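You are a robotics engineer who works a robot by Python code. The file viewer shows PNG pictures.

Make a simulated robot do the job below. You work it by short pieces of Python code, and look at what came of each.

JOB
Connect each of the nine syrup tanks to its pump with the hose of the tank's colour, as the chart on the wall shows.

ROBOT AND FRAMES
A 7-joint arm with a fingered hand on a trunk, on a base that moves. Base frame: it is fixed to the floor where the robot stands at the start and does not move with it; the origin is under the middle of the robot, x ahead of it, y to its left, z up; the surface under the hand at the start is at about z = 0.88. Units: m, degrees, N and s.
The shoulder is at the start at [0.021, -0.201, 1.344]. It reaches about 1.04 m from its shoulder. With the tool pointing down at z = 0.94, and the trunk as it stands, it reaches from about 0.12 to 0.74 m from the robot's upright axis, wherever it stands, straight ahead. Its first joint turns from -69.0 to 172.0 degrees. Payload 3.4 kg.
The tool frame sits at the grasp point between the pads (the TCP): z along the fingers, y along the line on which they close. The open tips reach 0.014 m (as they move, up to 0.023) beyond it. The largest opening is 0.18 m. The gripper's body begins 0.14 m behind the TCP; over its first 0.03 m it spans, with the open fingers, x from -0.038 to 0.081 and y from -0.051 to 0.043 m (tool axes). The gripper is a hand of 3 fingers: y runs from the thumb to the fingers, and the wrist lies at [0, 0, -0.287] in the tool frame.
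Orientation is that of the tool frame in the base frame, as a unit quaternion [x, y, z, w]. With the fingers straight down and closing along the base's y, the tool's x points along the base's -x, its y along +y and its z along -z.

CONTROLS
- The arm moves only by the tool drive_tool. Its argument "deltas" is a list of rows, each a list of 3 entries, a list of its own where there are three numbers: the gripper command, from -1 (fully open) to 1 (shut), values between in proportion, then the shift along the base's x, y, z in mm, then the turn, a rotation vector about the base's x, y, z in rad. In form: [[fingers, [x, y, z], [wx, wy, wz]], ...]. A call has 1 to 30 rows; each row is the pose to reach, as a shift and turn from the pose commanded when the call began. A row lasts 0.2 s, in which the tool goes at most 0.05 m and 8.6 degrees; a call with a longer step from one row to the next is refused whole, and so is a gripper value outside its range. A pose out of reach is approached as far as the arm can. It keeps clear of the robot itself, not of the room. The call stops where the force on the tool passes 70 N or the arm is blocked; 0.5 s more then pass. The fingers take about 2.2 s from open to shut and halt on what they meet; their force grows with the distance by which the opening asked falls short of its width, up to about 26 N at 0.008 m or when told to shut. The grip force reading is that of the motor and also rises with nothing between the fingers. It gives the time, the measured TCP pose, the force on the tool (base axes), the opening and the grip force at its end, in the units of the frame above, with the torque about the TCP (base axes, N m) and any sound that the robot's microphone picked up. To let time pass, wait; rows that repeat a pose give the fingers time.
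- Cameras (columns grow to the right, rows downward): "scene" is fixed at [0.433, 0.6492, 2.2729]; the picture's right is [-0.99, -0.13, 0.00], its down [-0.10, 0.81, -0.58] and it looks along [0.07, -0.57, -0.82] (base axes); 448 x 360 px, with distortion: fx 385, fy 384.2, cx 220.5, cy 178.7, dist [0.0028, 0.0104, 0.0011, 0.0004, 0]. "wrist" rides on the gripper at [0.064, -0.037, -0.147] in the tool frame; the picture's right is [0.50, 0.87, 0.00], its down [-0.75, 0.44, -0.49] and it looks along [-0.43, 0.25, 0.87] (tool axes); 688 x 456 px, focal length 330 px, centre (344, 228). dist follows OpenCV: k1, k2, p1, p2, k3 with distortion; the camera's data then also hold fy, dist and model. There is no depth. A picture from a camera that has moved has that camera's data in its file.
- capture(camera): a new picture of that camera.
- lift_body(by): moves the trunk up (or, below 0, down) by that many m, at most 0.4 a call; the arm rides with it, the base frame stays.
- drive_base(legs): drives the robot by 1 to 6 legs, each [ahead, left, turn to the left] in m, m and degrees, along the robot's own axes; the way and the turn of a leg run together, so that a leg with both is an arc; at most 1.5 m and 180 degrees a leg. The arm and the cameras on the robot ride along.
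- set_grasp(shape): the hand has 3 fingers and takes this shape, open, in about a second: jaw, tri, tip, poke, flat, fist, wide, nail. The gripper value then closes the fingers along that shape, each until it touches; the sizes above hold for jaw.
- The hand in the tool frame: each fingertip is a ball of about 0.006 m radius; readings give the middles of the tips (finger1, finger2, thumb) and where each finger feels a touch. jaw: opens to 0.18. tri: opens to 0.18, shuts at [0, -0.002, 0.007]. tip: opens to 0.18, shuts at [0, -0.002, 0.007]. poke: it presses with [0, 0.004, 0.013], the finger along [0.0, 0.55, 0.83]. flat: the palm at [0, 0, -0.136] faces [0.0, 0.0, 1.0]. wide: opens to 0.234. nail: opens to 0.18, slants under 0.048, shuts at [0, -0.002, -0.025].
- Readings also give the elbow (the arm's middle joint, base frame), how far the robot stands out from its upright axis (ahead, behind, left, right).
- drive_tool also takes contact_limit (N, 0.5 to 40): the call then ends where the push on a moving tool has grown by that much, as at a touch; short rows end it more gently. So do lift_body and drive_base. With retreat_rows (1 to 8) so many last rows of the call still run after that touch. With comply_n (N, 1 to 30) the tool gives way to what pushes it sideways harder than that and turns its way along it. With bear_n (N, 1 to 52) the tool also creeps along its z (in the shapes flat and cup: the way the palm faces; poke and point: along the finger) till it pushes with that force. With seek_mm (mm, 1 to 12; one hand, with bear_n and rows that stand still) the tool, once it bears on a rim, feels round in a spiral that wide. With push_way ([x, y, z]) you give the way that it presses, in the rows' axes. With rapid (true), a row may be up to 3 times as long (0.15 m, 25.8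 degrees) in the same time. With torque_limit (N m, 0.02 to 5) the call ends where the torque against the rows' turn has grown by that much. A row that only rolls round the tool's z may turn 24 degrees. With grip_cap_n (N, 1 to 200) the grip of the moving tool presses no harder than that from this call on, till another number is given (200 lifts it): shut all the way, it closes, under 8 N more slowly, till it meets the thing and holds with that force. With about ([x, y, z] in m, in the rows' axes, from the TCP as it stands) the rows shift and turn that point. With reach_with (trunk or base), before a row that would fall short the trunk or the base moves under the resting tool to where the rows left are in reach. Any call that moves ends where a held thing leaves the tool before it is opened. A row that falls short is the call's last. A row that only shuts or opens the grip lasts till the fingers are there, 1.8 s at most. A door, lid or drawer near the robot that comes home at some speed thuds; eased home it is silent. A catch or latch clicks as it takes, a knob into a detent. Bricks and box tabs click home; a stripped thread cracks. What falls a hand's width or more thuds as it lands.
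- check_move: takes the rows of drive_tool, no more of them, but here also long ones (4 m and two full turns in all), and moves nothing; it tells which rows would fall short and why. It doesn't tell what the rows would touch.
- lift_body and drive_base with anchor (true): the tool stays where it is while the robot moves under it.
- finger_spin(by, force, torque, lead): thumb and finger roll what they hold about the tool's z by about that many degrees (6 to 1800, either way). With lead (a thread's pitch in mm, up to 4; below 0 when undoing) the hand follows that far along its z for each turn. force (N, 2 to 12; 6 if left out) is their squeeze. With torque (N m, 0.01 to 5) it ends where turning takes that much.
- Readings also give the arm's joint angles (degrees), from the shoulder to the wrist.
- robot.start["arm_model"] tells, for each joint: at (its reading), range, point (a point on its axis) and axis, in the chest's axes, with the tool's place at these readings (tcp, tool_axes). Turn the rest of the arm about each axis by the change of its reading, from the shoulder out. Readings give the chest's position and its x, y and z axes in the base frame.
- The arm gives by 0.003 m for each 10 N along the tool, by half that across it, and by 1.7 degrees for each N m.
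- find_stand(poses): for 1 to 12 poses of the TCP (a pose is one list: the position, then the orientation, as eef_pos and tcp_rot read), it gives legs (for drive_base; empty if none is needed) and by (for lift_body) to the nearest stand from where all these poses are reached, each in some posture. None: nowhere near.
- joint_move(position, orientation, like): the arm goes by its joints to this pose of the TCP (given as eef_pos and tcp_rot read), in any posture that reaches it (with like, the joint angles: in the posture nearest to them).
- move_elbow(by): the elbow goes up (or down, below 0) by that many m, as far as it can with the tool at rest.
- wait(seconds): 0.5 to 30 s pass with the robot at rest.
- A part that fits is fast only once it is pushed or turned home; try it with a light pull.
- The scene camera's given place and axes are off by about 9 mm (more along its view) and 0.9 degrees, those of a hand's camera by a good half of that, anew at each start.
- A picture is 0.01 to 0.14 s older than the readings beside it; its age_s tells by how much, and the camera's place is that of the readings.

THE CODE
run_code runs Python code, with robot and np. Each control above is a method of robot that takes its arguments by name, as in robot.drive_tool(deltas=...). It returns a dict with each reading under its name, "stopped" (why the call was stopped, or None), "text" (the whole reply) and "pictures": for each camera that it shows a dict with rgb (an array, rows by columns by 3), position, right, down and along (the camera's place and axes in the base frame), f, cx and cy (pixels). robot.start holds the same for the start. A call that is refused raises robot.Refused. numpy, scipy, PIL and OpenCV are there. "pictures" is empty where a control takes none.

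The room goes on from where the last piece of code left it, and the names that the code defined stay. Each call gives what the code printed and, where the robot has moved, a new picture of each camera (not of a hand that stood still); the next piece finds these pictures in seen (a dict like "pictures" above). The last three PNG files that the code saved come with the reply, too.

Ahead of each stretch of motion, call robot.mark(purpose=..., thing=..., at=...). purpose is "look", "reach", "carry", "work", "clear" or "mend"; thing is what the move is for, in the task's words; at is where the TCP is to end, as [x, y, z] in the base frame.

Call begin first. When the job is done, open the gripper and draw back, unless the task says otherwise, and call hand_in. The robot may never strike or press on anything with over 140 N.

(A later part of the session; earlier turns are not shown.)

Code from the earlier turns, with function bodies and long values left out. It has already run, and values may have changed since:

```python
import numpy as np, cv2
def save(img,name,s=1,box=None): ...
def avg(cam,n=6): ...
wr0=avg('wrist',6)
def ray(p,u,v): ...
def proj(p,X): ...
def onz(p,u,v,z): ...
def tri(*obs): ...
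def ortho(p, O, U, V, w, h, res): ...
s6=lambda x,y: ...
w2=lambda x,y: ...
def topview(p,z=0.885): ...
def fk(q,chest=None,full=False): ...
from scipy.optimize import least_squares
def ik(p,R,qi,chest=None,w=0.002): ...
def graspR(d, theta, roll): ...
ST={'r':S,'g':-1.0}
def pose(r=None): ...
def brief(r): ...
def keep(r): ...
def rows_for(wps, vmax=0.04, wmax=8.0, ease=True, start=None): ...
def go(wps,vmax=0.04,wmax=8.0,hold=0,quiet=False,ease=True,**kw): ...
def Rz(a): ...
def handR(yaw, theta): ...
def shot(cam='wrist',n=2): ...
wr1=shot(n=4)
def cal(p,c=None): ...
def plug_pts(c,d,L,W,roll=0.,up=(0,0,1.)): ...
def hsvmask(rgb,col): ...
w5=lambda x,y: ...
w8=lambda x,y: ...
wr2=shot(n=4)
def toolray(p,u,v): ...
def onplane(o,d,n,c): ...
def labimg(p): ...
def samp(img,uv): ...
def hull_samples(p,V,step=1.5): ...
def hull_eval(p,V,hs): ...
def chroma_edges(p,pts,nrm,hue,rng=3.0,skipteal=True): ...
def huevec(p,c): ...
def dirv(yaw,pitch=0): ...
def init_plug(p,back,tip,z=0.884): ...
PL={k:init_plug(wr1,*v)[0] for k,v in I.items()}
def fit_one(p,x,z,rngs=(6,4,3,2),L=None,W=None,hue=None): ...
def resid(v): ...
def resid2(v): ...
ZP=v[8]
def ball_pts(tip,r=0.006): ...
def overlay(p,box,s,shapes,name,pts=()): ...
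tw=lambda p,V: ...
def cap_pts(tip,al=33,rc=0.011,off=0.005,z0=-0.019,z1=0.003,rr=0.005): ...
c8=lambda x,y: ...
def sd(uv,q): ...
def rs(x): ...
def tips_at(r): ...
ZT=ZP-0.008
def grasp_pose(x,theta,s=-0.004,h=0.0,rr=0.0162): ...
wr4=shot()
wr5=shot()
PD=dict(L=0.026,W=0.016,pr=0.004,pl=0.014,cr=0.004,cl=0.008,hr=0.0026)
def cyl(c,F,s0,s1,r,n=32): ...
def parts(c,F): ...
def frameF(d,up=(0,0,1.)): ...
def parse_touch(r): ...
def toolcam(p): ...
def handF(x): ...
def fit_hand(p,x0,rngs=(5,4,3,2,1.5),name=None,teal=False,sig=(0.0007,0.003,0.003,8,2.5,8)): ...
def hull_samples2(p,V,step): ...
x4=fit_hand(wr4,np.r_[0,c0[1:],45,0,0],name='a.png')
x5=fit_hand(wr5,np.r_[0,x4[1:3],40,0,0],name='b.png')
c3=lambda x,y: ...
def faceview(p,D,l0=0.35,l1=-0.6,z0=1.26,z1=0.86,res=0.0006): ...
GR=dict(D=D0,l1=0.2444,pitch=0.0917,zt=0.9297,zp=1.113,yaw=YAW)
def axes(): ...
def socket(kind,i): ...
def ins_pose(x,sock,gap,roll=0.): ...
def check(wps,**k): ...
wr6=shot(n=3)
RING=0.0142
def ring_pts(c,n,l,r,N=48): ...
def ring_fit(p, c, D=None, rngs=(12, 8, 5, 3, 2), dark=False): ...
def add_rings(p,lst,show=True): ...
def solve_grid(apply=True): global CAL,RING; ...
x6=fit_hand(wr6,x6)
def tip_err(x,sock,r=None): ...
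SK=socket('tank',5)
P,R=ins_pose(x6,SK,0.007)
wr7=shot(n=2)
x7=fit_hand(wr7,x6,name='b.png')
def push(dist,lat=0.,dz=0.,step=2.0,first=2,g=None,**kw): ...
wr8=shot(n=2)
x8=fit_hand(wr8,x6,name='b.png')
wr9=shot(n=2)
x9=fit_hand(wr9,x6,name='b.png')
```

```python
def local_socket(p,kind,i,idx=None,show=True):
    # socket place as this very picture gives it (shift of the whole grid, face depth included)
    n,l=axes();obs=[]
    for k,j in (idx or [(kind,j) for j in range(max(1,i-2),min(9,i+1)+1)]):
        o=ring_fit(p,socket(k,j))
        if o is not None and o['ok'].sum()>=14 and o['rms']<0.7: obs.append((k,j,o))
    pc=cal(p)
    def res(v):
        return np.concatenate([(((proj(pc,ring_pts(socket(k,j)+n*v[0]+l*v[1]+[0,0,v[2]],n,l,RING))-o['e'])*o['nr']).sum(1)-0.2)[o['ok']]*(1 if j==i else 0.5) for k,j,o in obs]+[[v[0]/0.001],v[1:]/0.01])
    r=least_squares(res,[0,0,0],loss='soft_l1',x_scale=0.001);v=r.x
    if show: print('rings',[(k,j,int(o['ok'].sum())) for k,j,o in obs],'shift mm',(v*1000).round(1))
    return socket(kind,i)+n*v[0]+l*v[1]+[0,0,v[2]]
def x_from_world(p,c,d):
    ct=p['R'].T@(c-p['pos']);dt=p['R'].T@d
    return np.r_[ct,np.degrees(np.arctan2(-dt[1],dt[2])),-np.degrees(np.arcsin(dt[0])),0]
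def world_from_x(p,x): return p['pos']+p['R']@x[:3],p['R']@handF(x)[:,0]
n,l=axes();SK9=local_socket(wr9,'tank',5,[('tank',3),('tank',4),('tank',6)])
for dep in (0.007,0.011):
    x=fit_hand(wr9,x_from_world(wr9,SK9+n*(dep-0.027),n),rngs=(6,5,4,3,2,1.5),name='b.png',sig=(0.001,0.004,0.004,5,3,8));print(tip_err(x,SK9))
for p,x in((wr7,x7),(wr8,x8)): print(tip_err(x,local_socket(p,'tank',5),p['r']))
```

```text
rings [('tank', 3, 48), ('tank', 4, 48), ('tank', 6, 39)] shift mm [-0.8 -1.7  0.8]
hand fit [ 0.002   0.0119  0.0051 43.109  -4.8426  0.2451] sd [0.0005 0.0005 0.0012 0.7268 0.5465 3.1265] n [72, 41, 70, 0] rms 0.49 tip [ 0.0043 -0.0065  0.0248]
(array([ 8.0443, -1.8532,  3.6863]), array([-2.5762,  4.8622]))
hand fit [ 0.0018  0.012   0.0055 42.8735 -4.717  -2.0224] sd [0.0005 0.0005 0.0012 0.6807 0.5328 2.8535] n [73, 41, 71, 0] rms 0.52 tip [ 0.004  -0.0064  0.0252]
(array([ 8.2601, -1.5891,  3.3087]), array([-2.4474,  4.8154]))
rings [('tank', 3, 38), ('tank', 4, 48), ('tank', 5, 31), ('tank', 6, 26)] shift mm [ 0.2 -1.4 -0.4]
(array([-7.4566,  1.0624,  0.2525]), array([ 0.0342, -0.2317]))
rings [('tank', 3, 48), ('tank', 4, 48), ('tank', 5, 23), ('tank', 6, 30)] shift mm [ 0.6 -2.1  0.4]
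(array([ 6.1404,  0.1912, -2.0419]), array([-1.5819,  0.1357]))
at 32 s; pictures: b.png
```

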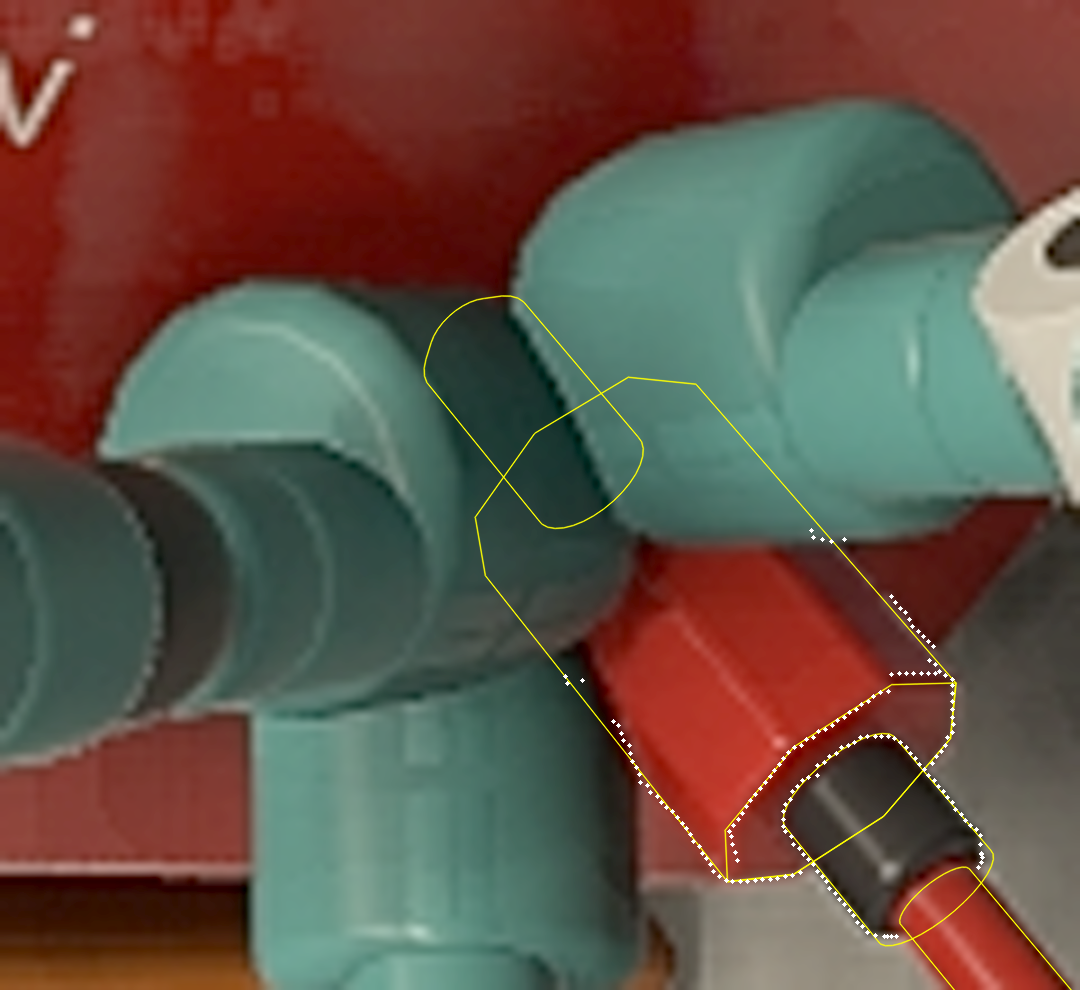

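```python
PD.update(W=0.016,cr=0.004)
for p,x0 in((wr4,x4),(wr5,x5),(wr6,x6),(wr7,x7),(wr8,x8)):
    x=fit_hand(p,np.r_[x0[0],0.0045,0.011,x0[3:]],sig=(0.003,0.003,0.004,8,4,8));F=handF(x);t=np.array(parse_touch(p['r']))
    print('   touch in plug frame',((t-x[:3])@F*1000).round(1).tolist(),'tips',((p['tips']-x[:3])@F*1000).round(1).tolist())
    if p is wr7 or p is wr8: print('   ',tip_err(x,local_socket(p,'tank',5),p['r']))
```

```text
hand fit [-0.0002  0.0032  0.0127 38.2461 -0.6029 -0.5449] sd [0.0003 0.0002 0.0008 0.4451 0.2775 2.215 ] n [59, 32, 60, 17] rms 0.36 tip [ 0.0001 -0.0135  0.0339]
   touch in plug frame [[-6.3, -8.1, 3.5], [-6.2, 7.6, 3.7], [-0.2, -0.3, 9.1]] tips [[-4.9, -10.9, 3.3], [-6.0, 11.4, 4.1], [-2.6, -0.3, 13.7]]
hand fit [-0.0002  0.004   0.0108 35.7898 -0.3206 -1.938 ] sd [0.0003 0.0002 0.0008 0.4652 0.2798 2.0926] n [61, 40, 70, 13] rms 0.43 tip [-0.0001 -0.0118  0.0327]
   touch in plug frame [[-4.4, -8.3, 2.6], [-5.1, 8.1, 3.3], [-0.7, -0.5, 9.3]] tips [[-3.1, -10.9, 2.4], [-4.1, 11.3, 3.7], [0.1, -0.2, 13.0]]
hand fit [ 0.0003  0.0051  0.0123 37.8818 -2.1053 -0.6512] sd [0.0003 0.0002 0.0008 0.532  0.2802 2.095 ] n [71, 41, 68, 13] rms 0.43 tip [ 0.0013 -0.0115  0.0336]
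   touch in plug frame [[-4.4, -7.4, 2.9], [-5.3, 8.9, 4.5], [0.0, 0.2, 8.7]] tips [[-4.3, -12.5, 3.9], [-5.1, 11.9, 4.4], [0.5, -0.3, 14.0]]
hand fit [-0.      0.0054  0.014  37.9488 -1.9895 -0.5385] sd [0.0003 0.0002 0.0008 0.5018 0.2695 2.0928] n [67, 41, 68, 17] rms 0.41 tip [ 0.0009 -0.0112  0.0353]
   touch in plug frame [[-5.9, -7.1, 4.9], [-6.8, 7.4, 5.6], [-1.4, -0.0, 10.1]] tips [[-5.4, -12.8, 5.2], [-6.2, 11.6, 5.7], [-0.6, -0.6, 15.3]]
rings [('tank', 3, 38), ('tank', 4, 48), ('tank', 5, 31), ('tank', 6, 26)] shift mm [ 0.2 -1.4 -0.4]
    (array([-8.2982,  0.6457,  1.2157]), array([ 0.317 , -0.6821]))
hand fit [ 0.0014  0.0047  0.0137 38.3362 -3.5473 -1.4284] sd [0.0003 0.0002 0.0009 0.5357 0.3351 2.2844] n [60, 31, 68, 13] rms 0.41 tip [ 0.0031 -0.012   0.0349]
   touch in plug frame [[-6.3, -8.0, 3.8], [-6.9, 8.1, 3.4], [-2.2, 1.3, 9.5]] tips [[-6.0, -11.8, 4.0], [-7.6, 11.7, 3.6], [-2.5, 0.6, 14.1]]
rings [('tank', 3, 48), ('tank', 4, 48), ('tank', 5, 23), ('tank', 6, 30)] shift mm [ 0.6 -2.1  0.4]
    (array([ 5.011 , -0.4348, -0.4529]), array([-1.3129, -0.0492]))
at 32 s; pictures: none, as the robot has not moved
```

```python
x9=fit_hand(wr9,x_from_world(wr9,SK9+n*(0.009-0.027),n),rngs=(6,5,4,3,2,1.5),sig=(0.001,0.002,0.002,4,3,8));print(tip_err(x9,SK9))
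c,d=world_from_x(wr9,x9);c=0.5*c+0.5*(SK9+n*((c-SK9)@n)+[0,0,-0.001]);print(c)
R=handR(GR['yaw'],38);P=c-R@np.array([0,0.0008,0.009]);print(P,pose()[0])
robot.mark(purpose='mend',thing='grip the cherry plug anew in the tank socket',at=P.tolist())
p,Rm=pose()
r=go([(p-n*0.002+[0,0,0.001],Rm,0.70),(p-n*0.006,R,0.70),(P,R,0.70)],vmax=0.004,ease=False)
wr10=shot(n=2);SK10=local_socket(wr10,'tank',5);x10=fit_hand(wr10,x_from_world(wr10,c,n),name='b.png',sig=(0.001,0.002,0.002,4,3,8));print(tip_err(x10,SK10));save(wr10['rgb'],'a.png',7,(270,120,440,270))
```

```text
hand fit [ 0.0024  0.0116  0.0043 42.7038 -4.7858  0.3937] sd [0.0006 0.0005 0.0012 0.7256 0.5572 3.1455] n [74, 41, 70, 0] rms 0.52 tip [ 0.0046 -0.0066  0.0241]
(array([ 7.5979, -2.2145,  4.2269]), array([-2.5181,  4.4466]))
[ 0.6405 -0.2093  0.9399]
[ 0.6339 -0.2085  0.946 ] [ 0.6444 -0.2078  0.9532]
{'time': 33.1, 'stopped': None, 'eef_pos': [0.6341, -0.2095, 0.9442], 'ft_force': [-1.9, 0.3, 0.8], 'moment': [-0.04, -0.07, -0.01], 'gripper_width': 0.0292, 'grip_force': 0.0, 'fingertips': [[0.0171, 0.0102, 0.0071], [-0.0167, 0.0106, 0.0074], [0.0002, -0.022, 0.0069]], 'joint angles': [79.1, 50.1, -123.0, 117.7, 2.9, -68.1, -66.2], 'elbow': [0.2791, -0.4802, 1.2761]}
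    ['touch: [-, -, [0.0004, -0.0243, 0.0148]]', "joints allow a turn about the tool's z of: [340.0, -120.0]"]
rings [('tank', 3, 48), ('tank', 4, 48), ('tank', 5, 21), ('tank', 6, 30)] shift mm [ 0.  -1.4 -0. ]
hand fit [-0.0009 -0.001   0.0072 40.0617 -1.0062  2.7779] sd [0.0003 0.0002 0.0007 0.5133 0.2984 2.0909] n [122, 42, 64, 0] rms 0.40 tip [-0.0004 -0.0184  0.0278]
(array([ 6.8328, -1.3405,  2.9285]), array([-0.8441,  1.8634]))
at 33 s; pictures: scene, wrist, b.png, a.png
```

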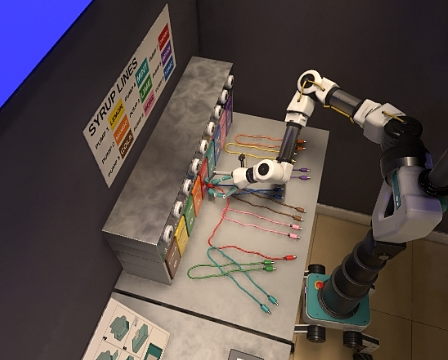

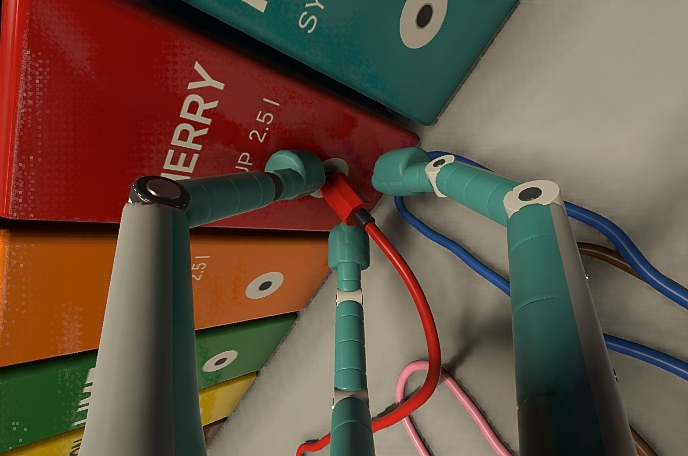

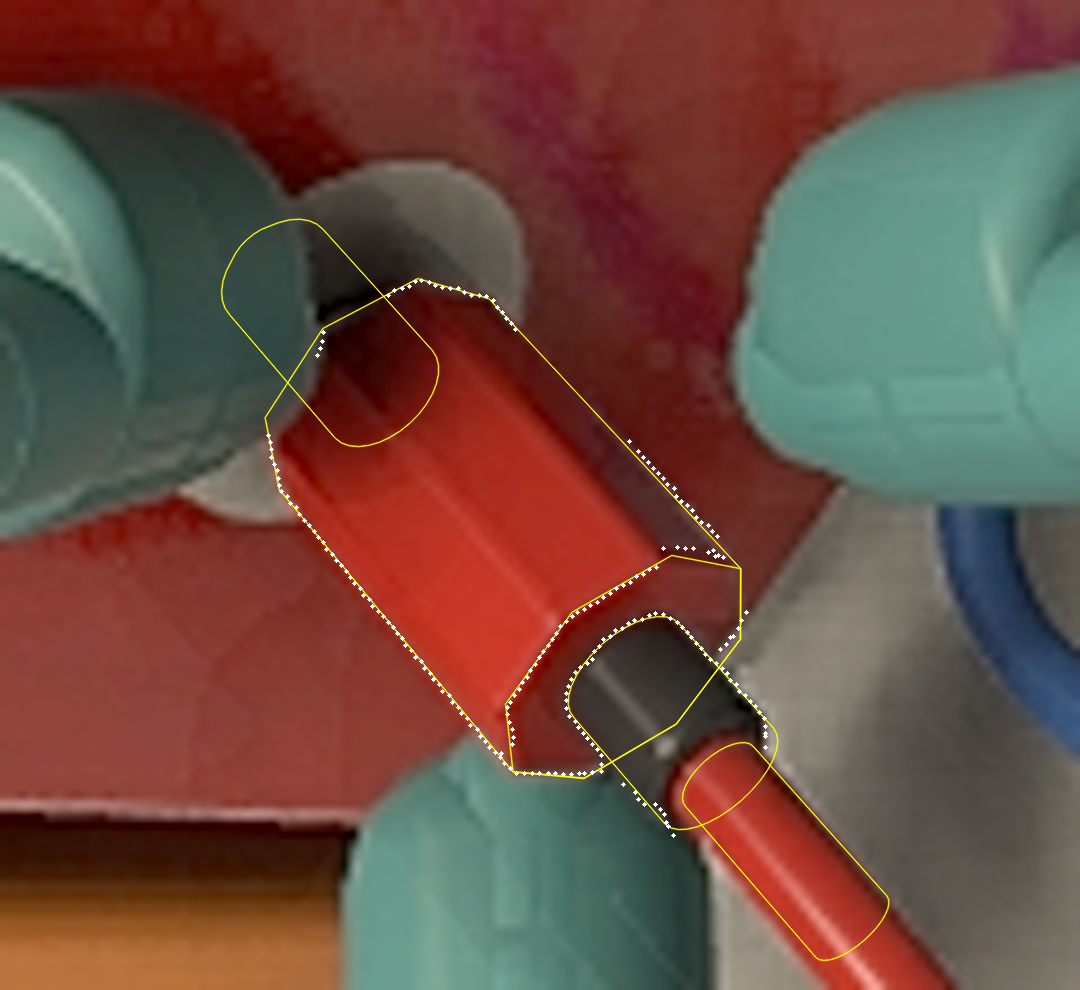

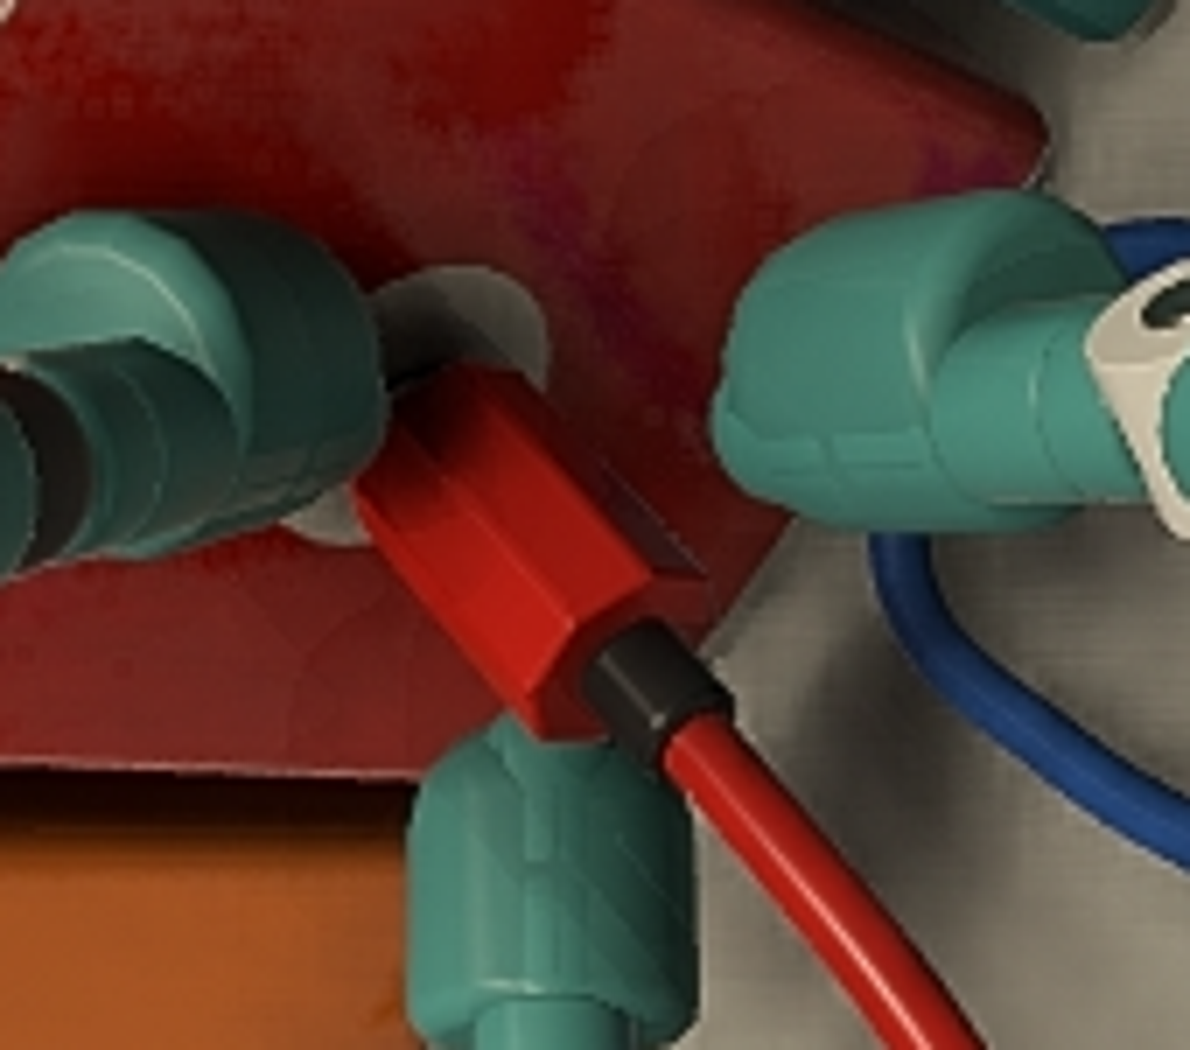

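```python
dd=(l*1.0-n*1.0+[0,0,0.3]).tolist()
r=keep(robot.drive_tool(deltas=[[0.8,dd,[0,0,0]],[1,dd,[0,0,0]],[1,dd,[0,0,0]],[1,dd,[0,0,0]]]));ST['g']=1.0;brief(r)
wr11=shot(n=2);SK11=local_socket(wr11,'tank',5);x11=fit_hand(wr11,[0,0.0,0.011,39,0,0],name='b.png',sig=(0.001,0.002,0.002,4,3,8));print(tip_err(x11,SK11))
F=handF(x11);print(((np.array(parse_touch(r))-x11[:3])@F*1000).round(1))
```

```text
{'time': 34.5, 'stopped': None, 'eef_pos': [0.6349, -0.2077, 0.9456], 'ft_force': [1.3, -1.2, 2.7], 'moment': [-0.03, -0.09, -0.01], 'gripper_width': 0.0184, 'grip_force': 25.9, 'fingertips': [[0.0104, 0.0029, 0.0069], [-0.014, 0.0072, 0.0069], [-0.0001, -0.0124, 0.0047]], 'joint angles': [79.1, 50.0, -123.0, 117.8, 2.9, -68.4, -66.2], 'elbow': [0.2801, -0.4764, 1.2799]}
    ['mean force: [0.82, -1.02, 1.14]', 'touch: [[0.0053, 0.0044, 0.0068], [-0.0099, 0.0074, 0.0062], [0.0008, -0.011, 0.0089]]', "joints allow a turn about the tool's z of: [340.0, -120.0]"]
rings [('tank', 3, 48), ('tank', 4, 48), ('tank', 5, 17), ('tank', 6, 29)] shift mm [ 0.4 -0.9 -0.5]
hand fit [ 0.0007 -0.0006  0.0071 41.8801 -3.1731  1.726 ] sd [0.0004 0.0003 0.0009 0.6466 0.3475 2.7289] n [72, 39, 69, 9] rms 0.47 tip [ 0.0022 -0.0186  0.0272]
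(array([ 6.6367, -2.6398,  5.2411]), array([-3.1165,  3.5229]))
[[-3.3 -4.9 -3.3]
 [-6.6 10.1 -5.6]
 [ 8.2  0.5  6.6]]
at 34 s; pictures: scene, wrist, b.png
```

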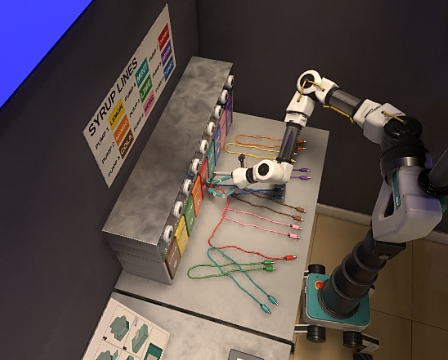

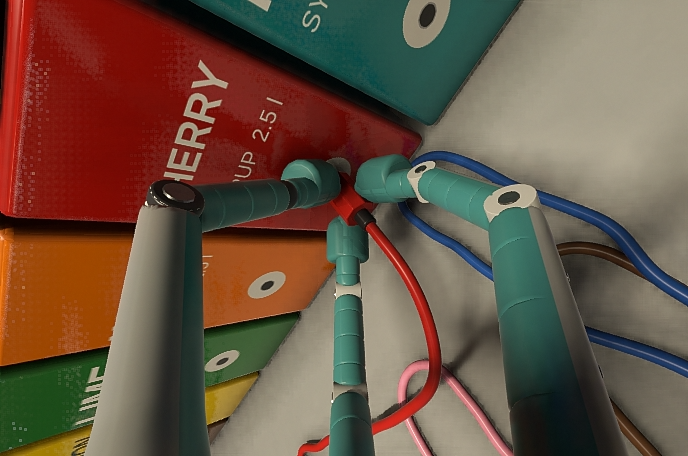

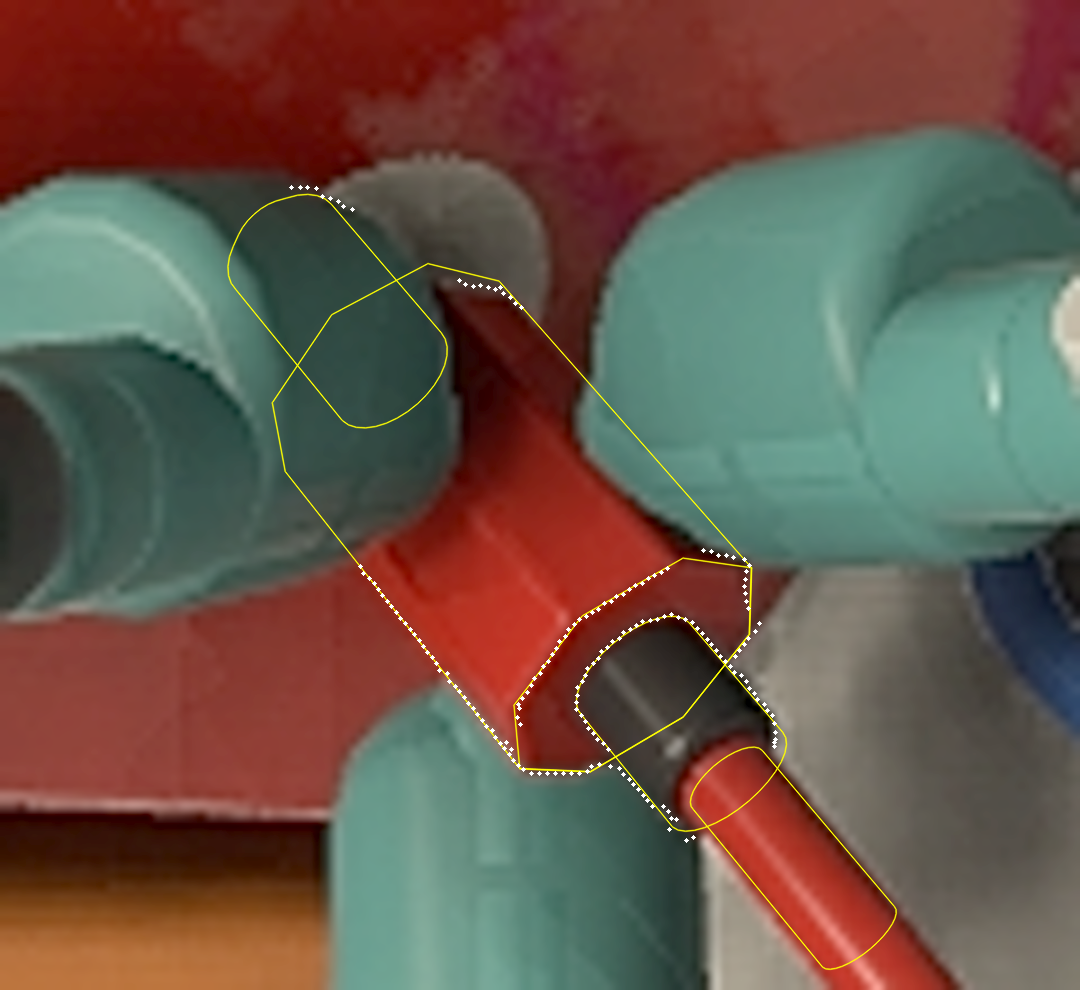

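```python
robot.mark(purpose='work',thing='press the cherry plug home in the cherry tank',at=(pose()[0]+n*0.005).tolist())
r=push(11,0.5,0.3,step=1.0,contact_limit=20)
wr12=shot(n=2);SK12=local_socket(wr12,'tank',5);save(wr12['rgb'],'a.png',7,(270,120,440,270))
def fit_seated(p,sock,dep=0.012,name=None,teal=False):
    n,l=axes();x0=x_from_world(p,sock+n*(dep-0.027),n);x=fit_hand(p,x0,rngs=(6,5,4,3,2,1.5),name=name,teal=teal,sig=(0.0015,0.003,0.003,2,1.5,10))
    c,d=world_from_x(p,x);rear=c-d*0.013;o=cal(p)['position'];v=(rear-o)/np.linalg.norm(rear-o)
    # slide along the line of sight until the rear is on the socket's axis
    A=np.stack([n,-v],1);s=np.linalg.lstsq(A,rear-sock,rcond=None)[0];miss=rear+v*s[1]-sock-n*s[0]
    print('pin depth %.1f mm (14 = home), miss'%((s[0]+0.040)*1000),(miss*1000).round(1));return s[0]+0.040
fit_seated(wr10,SK10,0.009);fit_seated(wr11,SK11,0.009);fit_seated(wr12,SK12,name='b.png')
```

```text
{'time': 37.1, 'stopped': None, 'eef_pos': [0.6385, -0.2082, 0.9488], 'ft_force': [-13.3, -1.7, 7.4], 'moment': [-0.03, -0.09, -0.05], 'gripper_width': 0.0186, 'grip_force': 26.0, 'fingertips': [[0.01, 0.0088, 0.0071], [-0.0133, 0.0102, 0.0062], [-0.0003, -0.0083, 0.0032]], 'joint angles': [79.4, 49.7, -122.6, 117.0, 3.9, -67.6, -66.8], 'elbow': [0.2836, -0.4785, 1.2765]}
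    ['touch: [[0.0072, 0.009, 0.0067], [-0.0099, 0.0097, 0.0064], [0.0011, -0.0065, 0.0075]]', "joints allow a turn about the tool's z of: [350.0, -120.0]"]
rings [('tank', 3, 48), ('tank', 4, 48), ('tank', 5, 16), ('tank', 6, 32)] shift mm [ 0.1 -1.5 -0.7]
hand fit [-0.0012 -0.001   0.0076 41.5112 -1.3745 42.2525] sd [0.0003 0.0002 0.0007 0.7137 0.4097 1.7923] n [118, 35, 67, 1] rms 0.40 tip [-0.0007 -0.0186  0.0281]
pin depth 8.1 mm (14 = home), miss [0.  0.1 0.1]
hand fit [-0.0003  0.0002  0.0088 40.3912 -1.9017 -1.4656] sd [0.0004 0.0003 0.0009 0.5918 0.3715 2.1816] n [75, 39, 70, 0] rms 0.42 tip [ 0.0006 -0.0173  0.0293]
pin depth 8.4 mm (14 = home), miss [0.1 0.8 0.4]
hand fit [ 0.0011  0.0045  0.0071 42.7827 -3.0937  1.7943] sd [0.0003 0.0002 0.0008 0.5498 0.2849 3.1163] n [63, 31, 71, 16] rms 0.37 tip [ 0.0026 -0.0138  0.0269]
pin depth 8.8 mm (14 = home), miss [0.1 0.6 0.3]
at 37 s; pictures: scene, wrist, a.png, b.png
```

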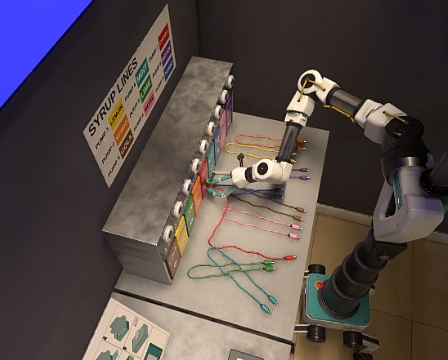

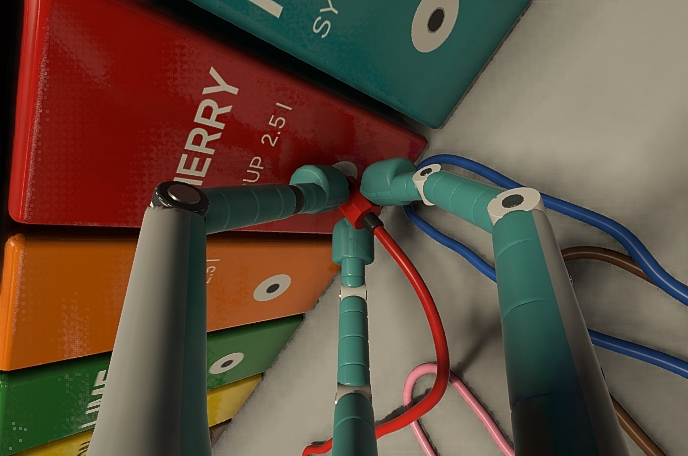

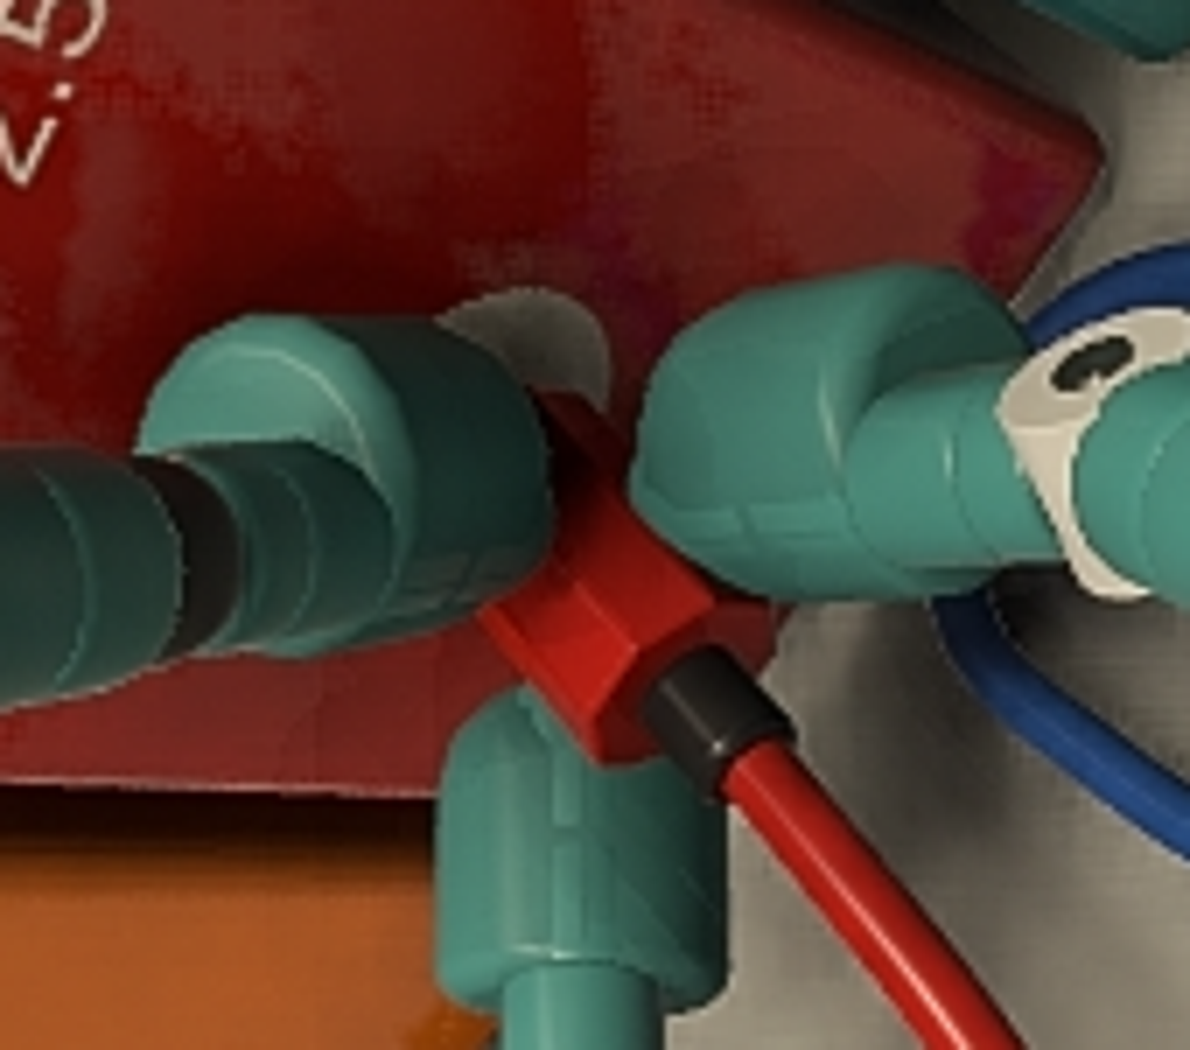

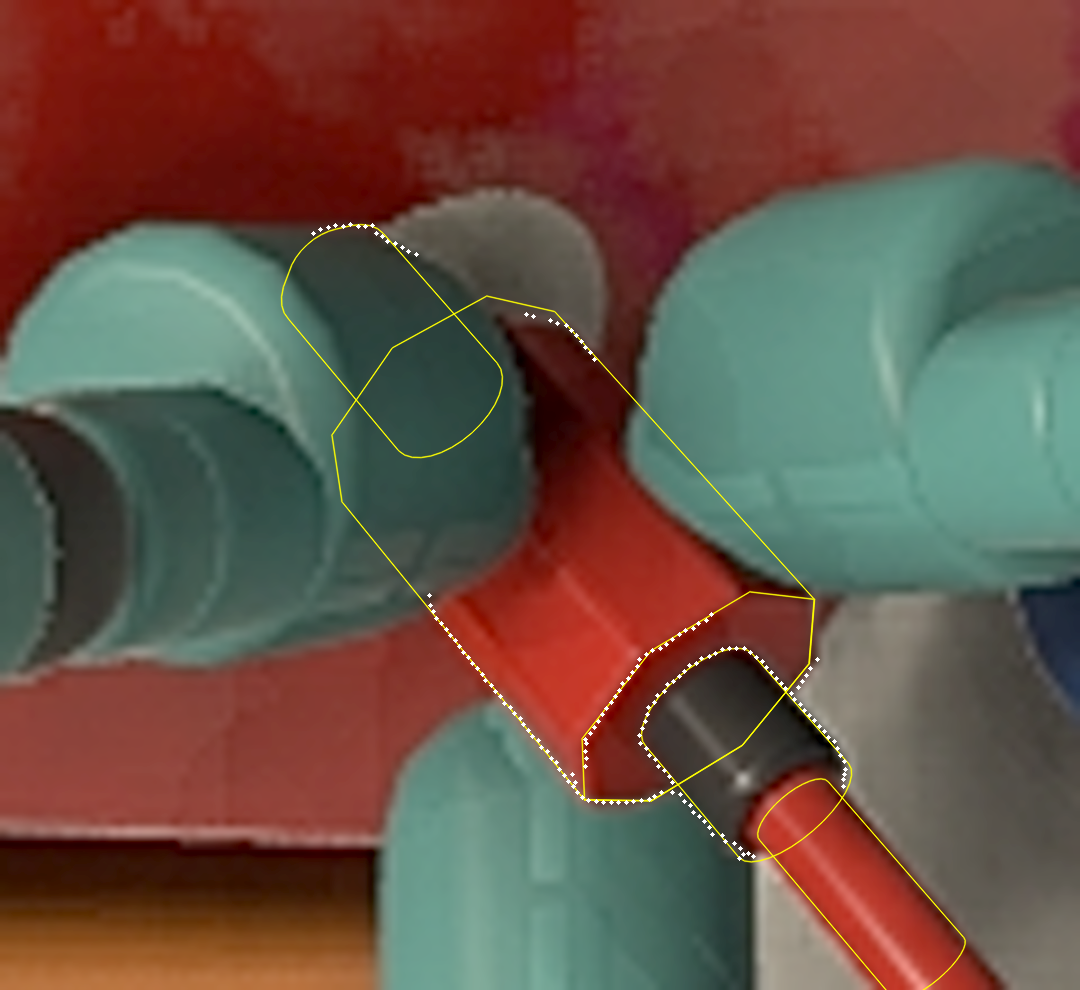

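```python
r=push(0.5,-0.8,6.0,step=0.1,first=5)
wr13=shot(n=2);SK13=local_socket(wr13,'tank',5);fit_seated(wr13,SK13,name='b.png')
```

```text
{'time': 38.5, 'stopped': None, 'eef_pos': [0.6394, -0.2084, 0.9499], 'ft_force': [-10.2, 0.0, 1.8], 'moment': [0.01, 0.02, -0.01], 'gripper_width': 0.0171, 'grip_force': 26.2, 'fingertips': [[0.0095, 0.0092, 0.0062], [-0.0133, 0.0122, 0.0071], [0.0008, -0.0054, 0.004]], 'joint angles': [79.9, 49.9, -122.4, 117.4, 4.7, -67.5, -67.4], 'elbow': [0.2818, -0.4784, 1.2795]}
    ['touch: [[0.0076, 0.0094, 0.0064], [-0.0098, 0.0112, 0.0055], [0.0013, -0.004, 0.0082]]', "joints allow a turn about the tool's z of: [350.0, -120.0]"]
rings [('tank', 3, 48), ('tank', 4, 48), ('tank', 5, 16), ('tank', 6, 33)] shift mm [-1.3 -2.1 -0.2]
hand fit [ 0.0006  0.0062  0.0074 39.0885 -1.9376  0.623 ] sd [0.0004 0.0003 0.0009 0.6855 0.3998 2.6322] n [65, 28, 69, 0] rms 0.37 tip [ 0.0015 -0.0108  0.0283]
pin depth 9.9 mm (14 = home), miss [0.1 1.1 0.5]
at 39 s; pictures: scene, wrist, b.png
```

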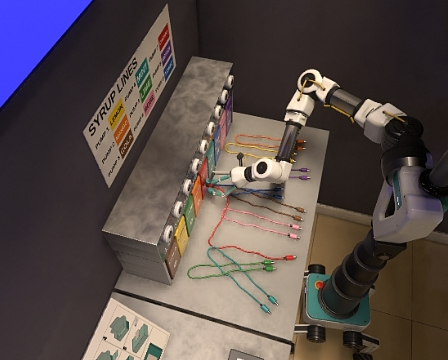

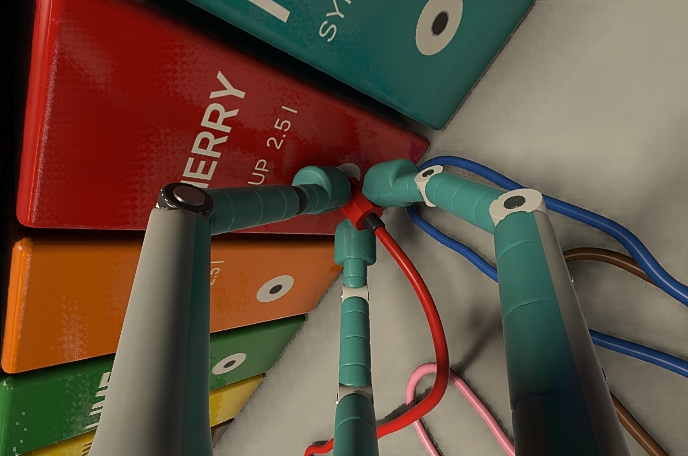

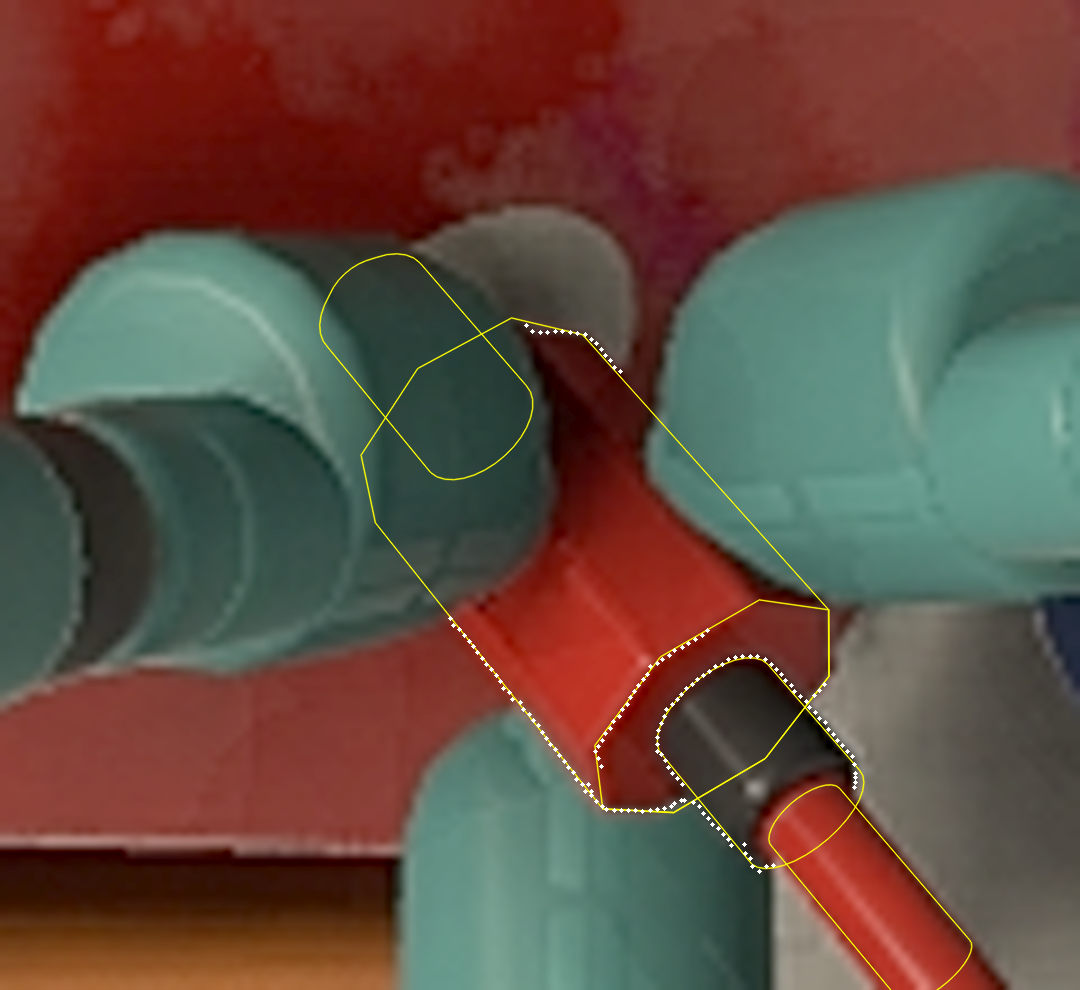

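```python
r=push(9,0,6.0,step=1.0,first=9,contact_limit=12)
wr14=shot(n=2);SK14=local_socket(wr14,'tank',5);fit_seated(wr14,SK14,name='b.png')
```

```text
{'time': 40.9, 'stopped': None, 'eef_pos': [0.645, -0.2106, 0.9524], 'ft_force': [-14.8, -0.4, -1.8], 'moment': [0.0, 0.1, 0.01], 'gripper_width': 0.0145, 'grip_force': 25.4, 'fingertips': [[0.0103, 0.012, 0.006], [-0.0116, 0.0146, 0.007], [0.0, -0.0038, 0.0052]], 'joint angles': [80.5, 49.8, -122.0, 116.8, 6.3, -66.7, -68.4], 'elbow': [0.284, -0.4775, 1.2808]}
    ['touch: [[0.0067, 0.011, 0.0068], [-0.0104, 0.0142, 0.0059], [0.0006, -0.0015, 0.0068]]', "joints allow a turn about the tool's z of: [350.0, -120.0]", 'heard: snap']
rings [('tank', 3, 48), ('tank', 4, 48), ('tank', 5, 17), ('tank', 6, 38)] shift mm [-1.1 -1.6 -0.5]
hand fit [-0.0007  0.009   0.0076 38.7215 -0.9426 -0.3649] sd [0.0004 0.0003 0.0009 0.6714 0.3752 2.6392] n [73, 32, 70, 0] rms 0.37 tip [-0.0003 -0.0079  0.0287]
pin depth 14.3 mm (14 = home), miss [0.1 0.7 0.3]
at 41 s; pictures: scene, wrist, b.png
```

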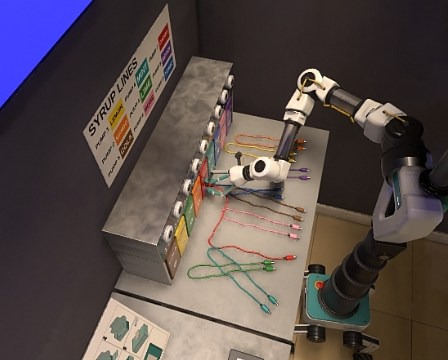

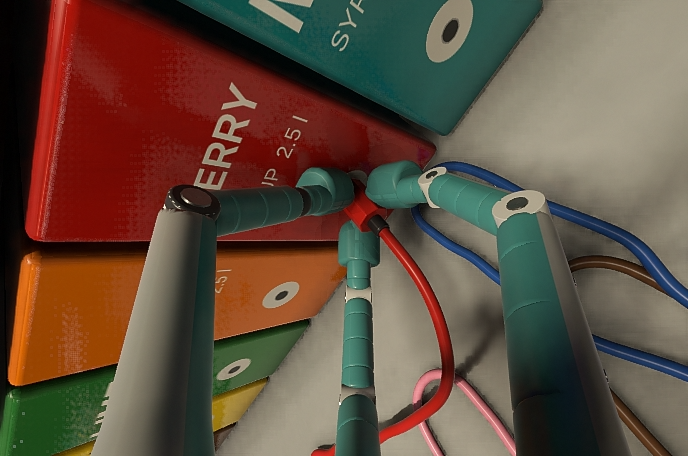

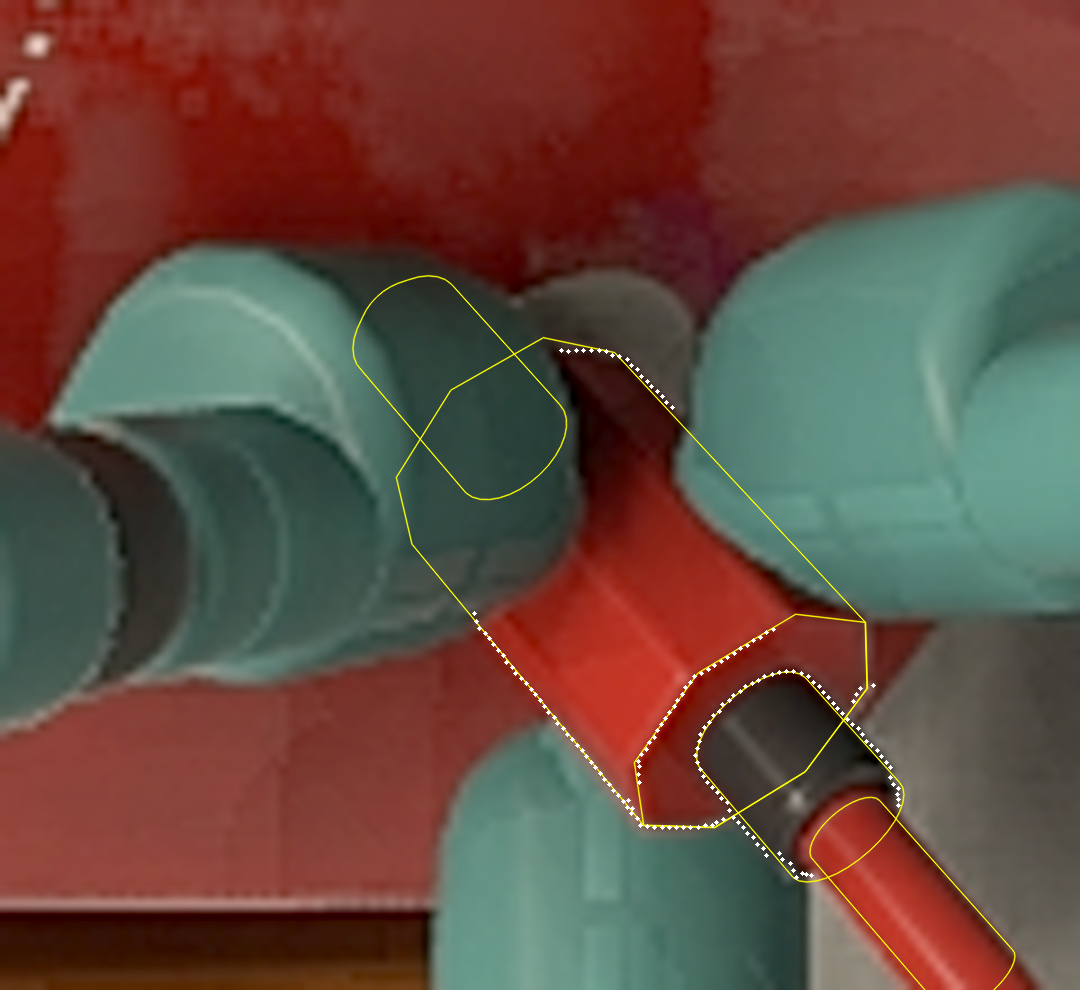

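```python
robot.mark(purpose='work',thing='light pull on the cherry plug in the tank',at=(pose()[0]-n*0.008).tolist())
r=push(-18.5,0,-14,step=4,first=5)
wr15=shot(n=2);SK15=local_socket(wr15,'tank',5);fit_seated(wr15,SK15,0.014)
```

```text
{'time': 42.5, 'stopped': None, 'eef_pos': [0.6402, -0.2098, 0.9468], 'ft_force': [6.8, -2.2, 6.8], 'moment': [-0.06, -0.28, -0.03], 'gripper_width': 0.0177, 'grip_force': 26.4, 'fingertips': [[0.0092, 0.0062, 0.0057], [-0.0129, 0.0078, 0.0061], [-0.0001, -0.0108, 0.0053]], 'joint angles': [78.5, 49.9, -122.2, 117.1, 2.2, -68.4, -66.4], 'elbow': [0.2829, -0.4763, 1.2767]}
    ['touch: [[0.0074, 0.0067, 0.006], [-0.0108, 0.0086, 0.0063], [-0.0002, -0.0092, 0.0087]]', "joints allow a turn about the tool's z of: [340.0, -120.0]"]
rings [('tank', 3, 48), ('tank', 4, 48), ('tank', 5, 19), ('tank', 6, 32)] shift mm [-1.3 -1.4 -0.9]
hand fit [-0.0005  0.0032  0.0069 37.7545 -0.8582  0.9871] sd [0.0004 0.0003 0.0009 0.6959 0.3768 2.4403] n [71, 32, 71, 0] rms 0.42 tip [-0.0001 -0.0134  0.0283]
pin depth 13.2 mm (14 = home), miss [0.1 0.4 0.2]
at 43 s; pictures: scene, wrist
```

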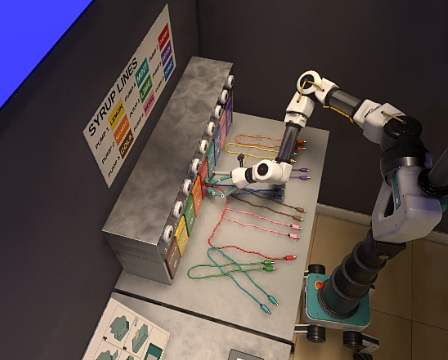

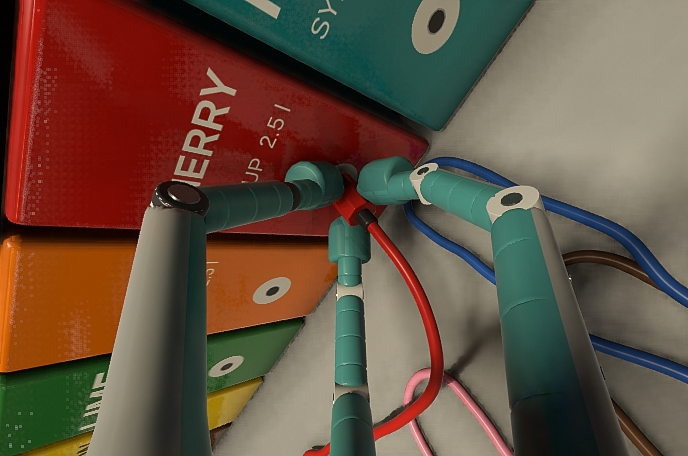

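```python
save(wr0['rgb'],'a.png',10,(345,135,465,245))
save(wr1['rgb'],'b.png',7,(195,260,345,450))
save(wr0['rgb'],'c.png',9,(200,0,330,130))
for k,(p,a,b) in {'purpleA':(wr1,w2(233,532),w2(183,461)),'orangeA':(wr1,w2(117,642),w2(75,583)),'orangeB':(wr1,w2(148,622),w2(106,562)),'yellowA':(wr1,w2(214,659),w2(174,596)),'pinkA':(wr2,w2(596,532),w2(560,425)),'brownA':(wr2,w2(459,585),w2(432,487))}.items():
    x=init_plug(p,a,b,ZP)[0];x2,hs,e,rms,fr=fit_one(p,x,ZP);PL[k]=x2;print(k,x,x2,round(rms,2),round(fr,2))
print(onz(cal(wr2),*w2(93,664),ZT),onz(cal(wr2),*w2(930,1),ZT),onz(cal(wr2),*w2(180,915),ZT))
print('wall foot',onz(cal(wr1),*w2(466,207),0),onz(cal(wr1),*w2(366,2),0))
```

```text
purpleA [  0.2544  -0.3807 180.9185] [  0.2528  -0.3795 184.4157] 0.47 1.0
orangeA [  0.2755  -0.5443 177.6138] [  0.2745  -0.5445 178.4899] 0.16 0.72
orangeB [  0.2744  -0.5016 177.7953] [  0.2743  -0.5032 178.585 ] 0.18 0.73
yellowA [  0.3159  -0.4656 174.3734] [  0.3151  -0.4668 175.7976] 0.16 0.98
pinkA [  0.2796  -0.093  167.9409] [  0.2817  -0.0935 166.5944] 1.22 0.86
brownA [  0.2625  -0.1749 163.1863] [  0.2614  -0.1748 164.3369] 0.26 0.93
[ 0.1408 -0.6313  0.8792] [0.2372 0.0839 0.8792] [ 0.3425 -0.6622  0.8792]
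wall foot [-0.1296 -0.6856  0.    ] [-0.4747 -0.6581  0.    ]
at 43 s; pictures: a.png, b.png, c.png
```

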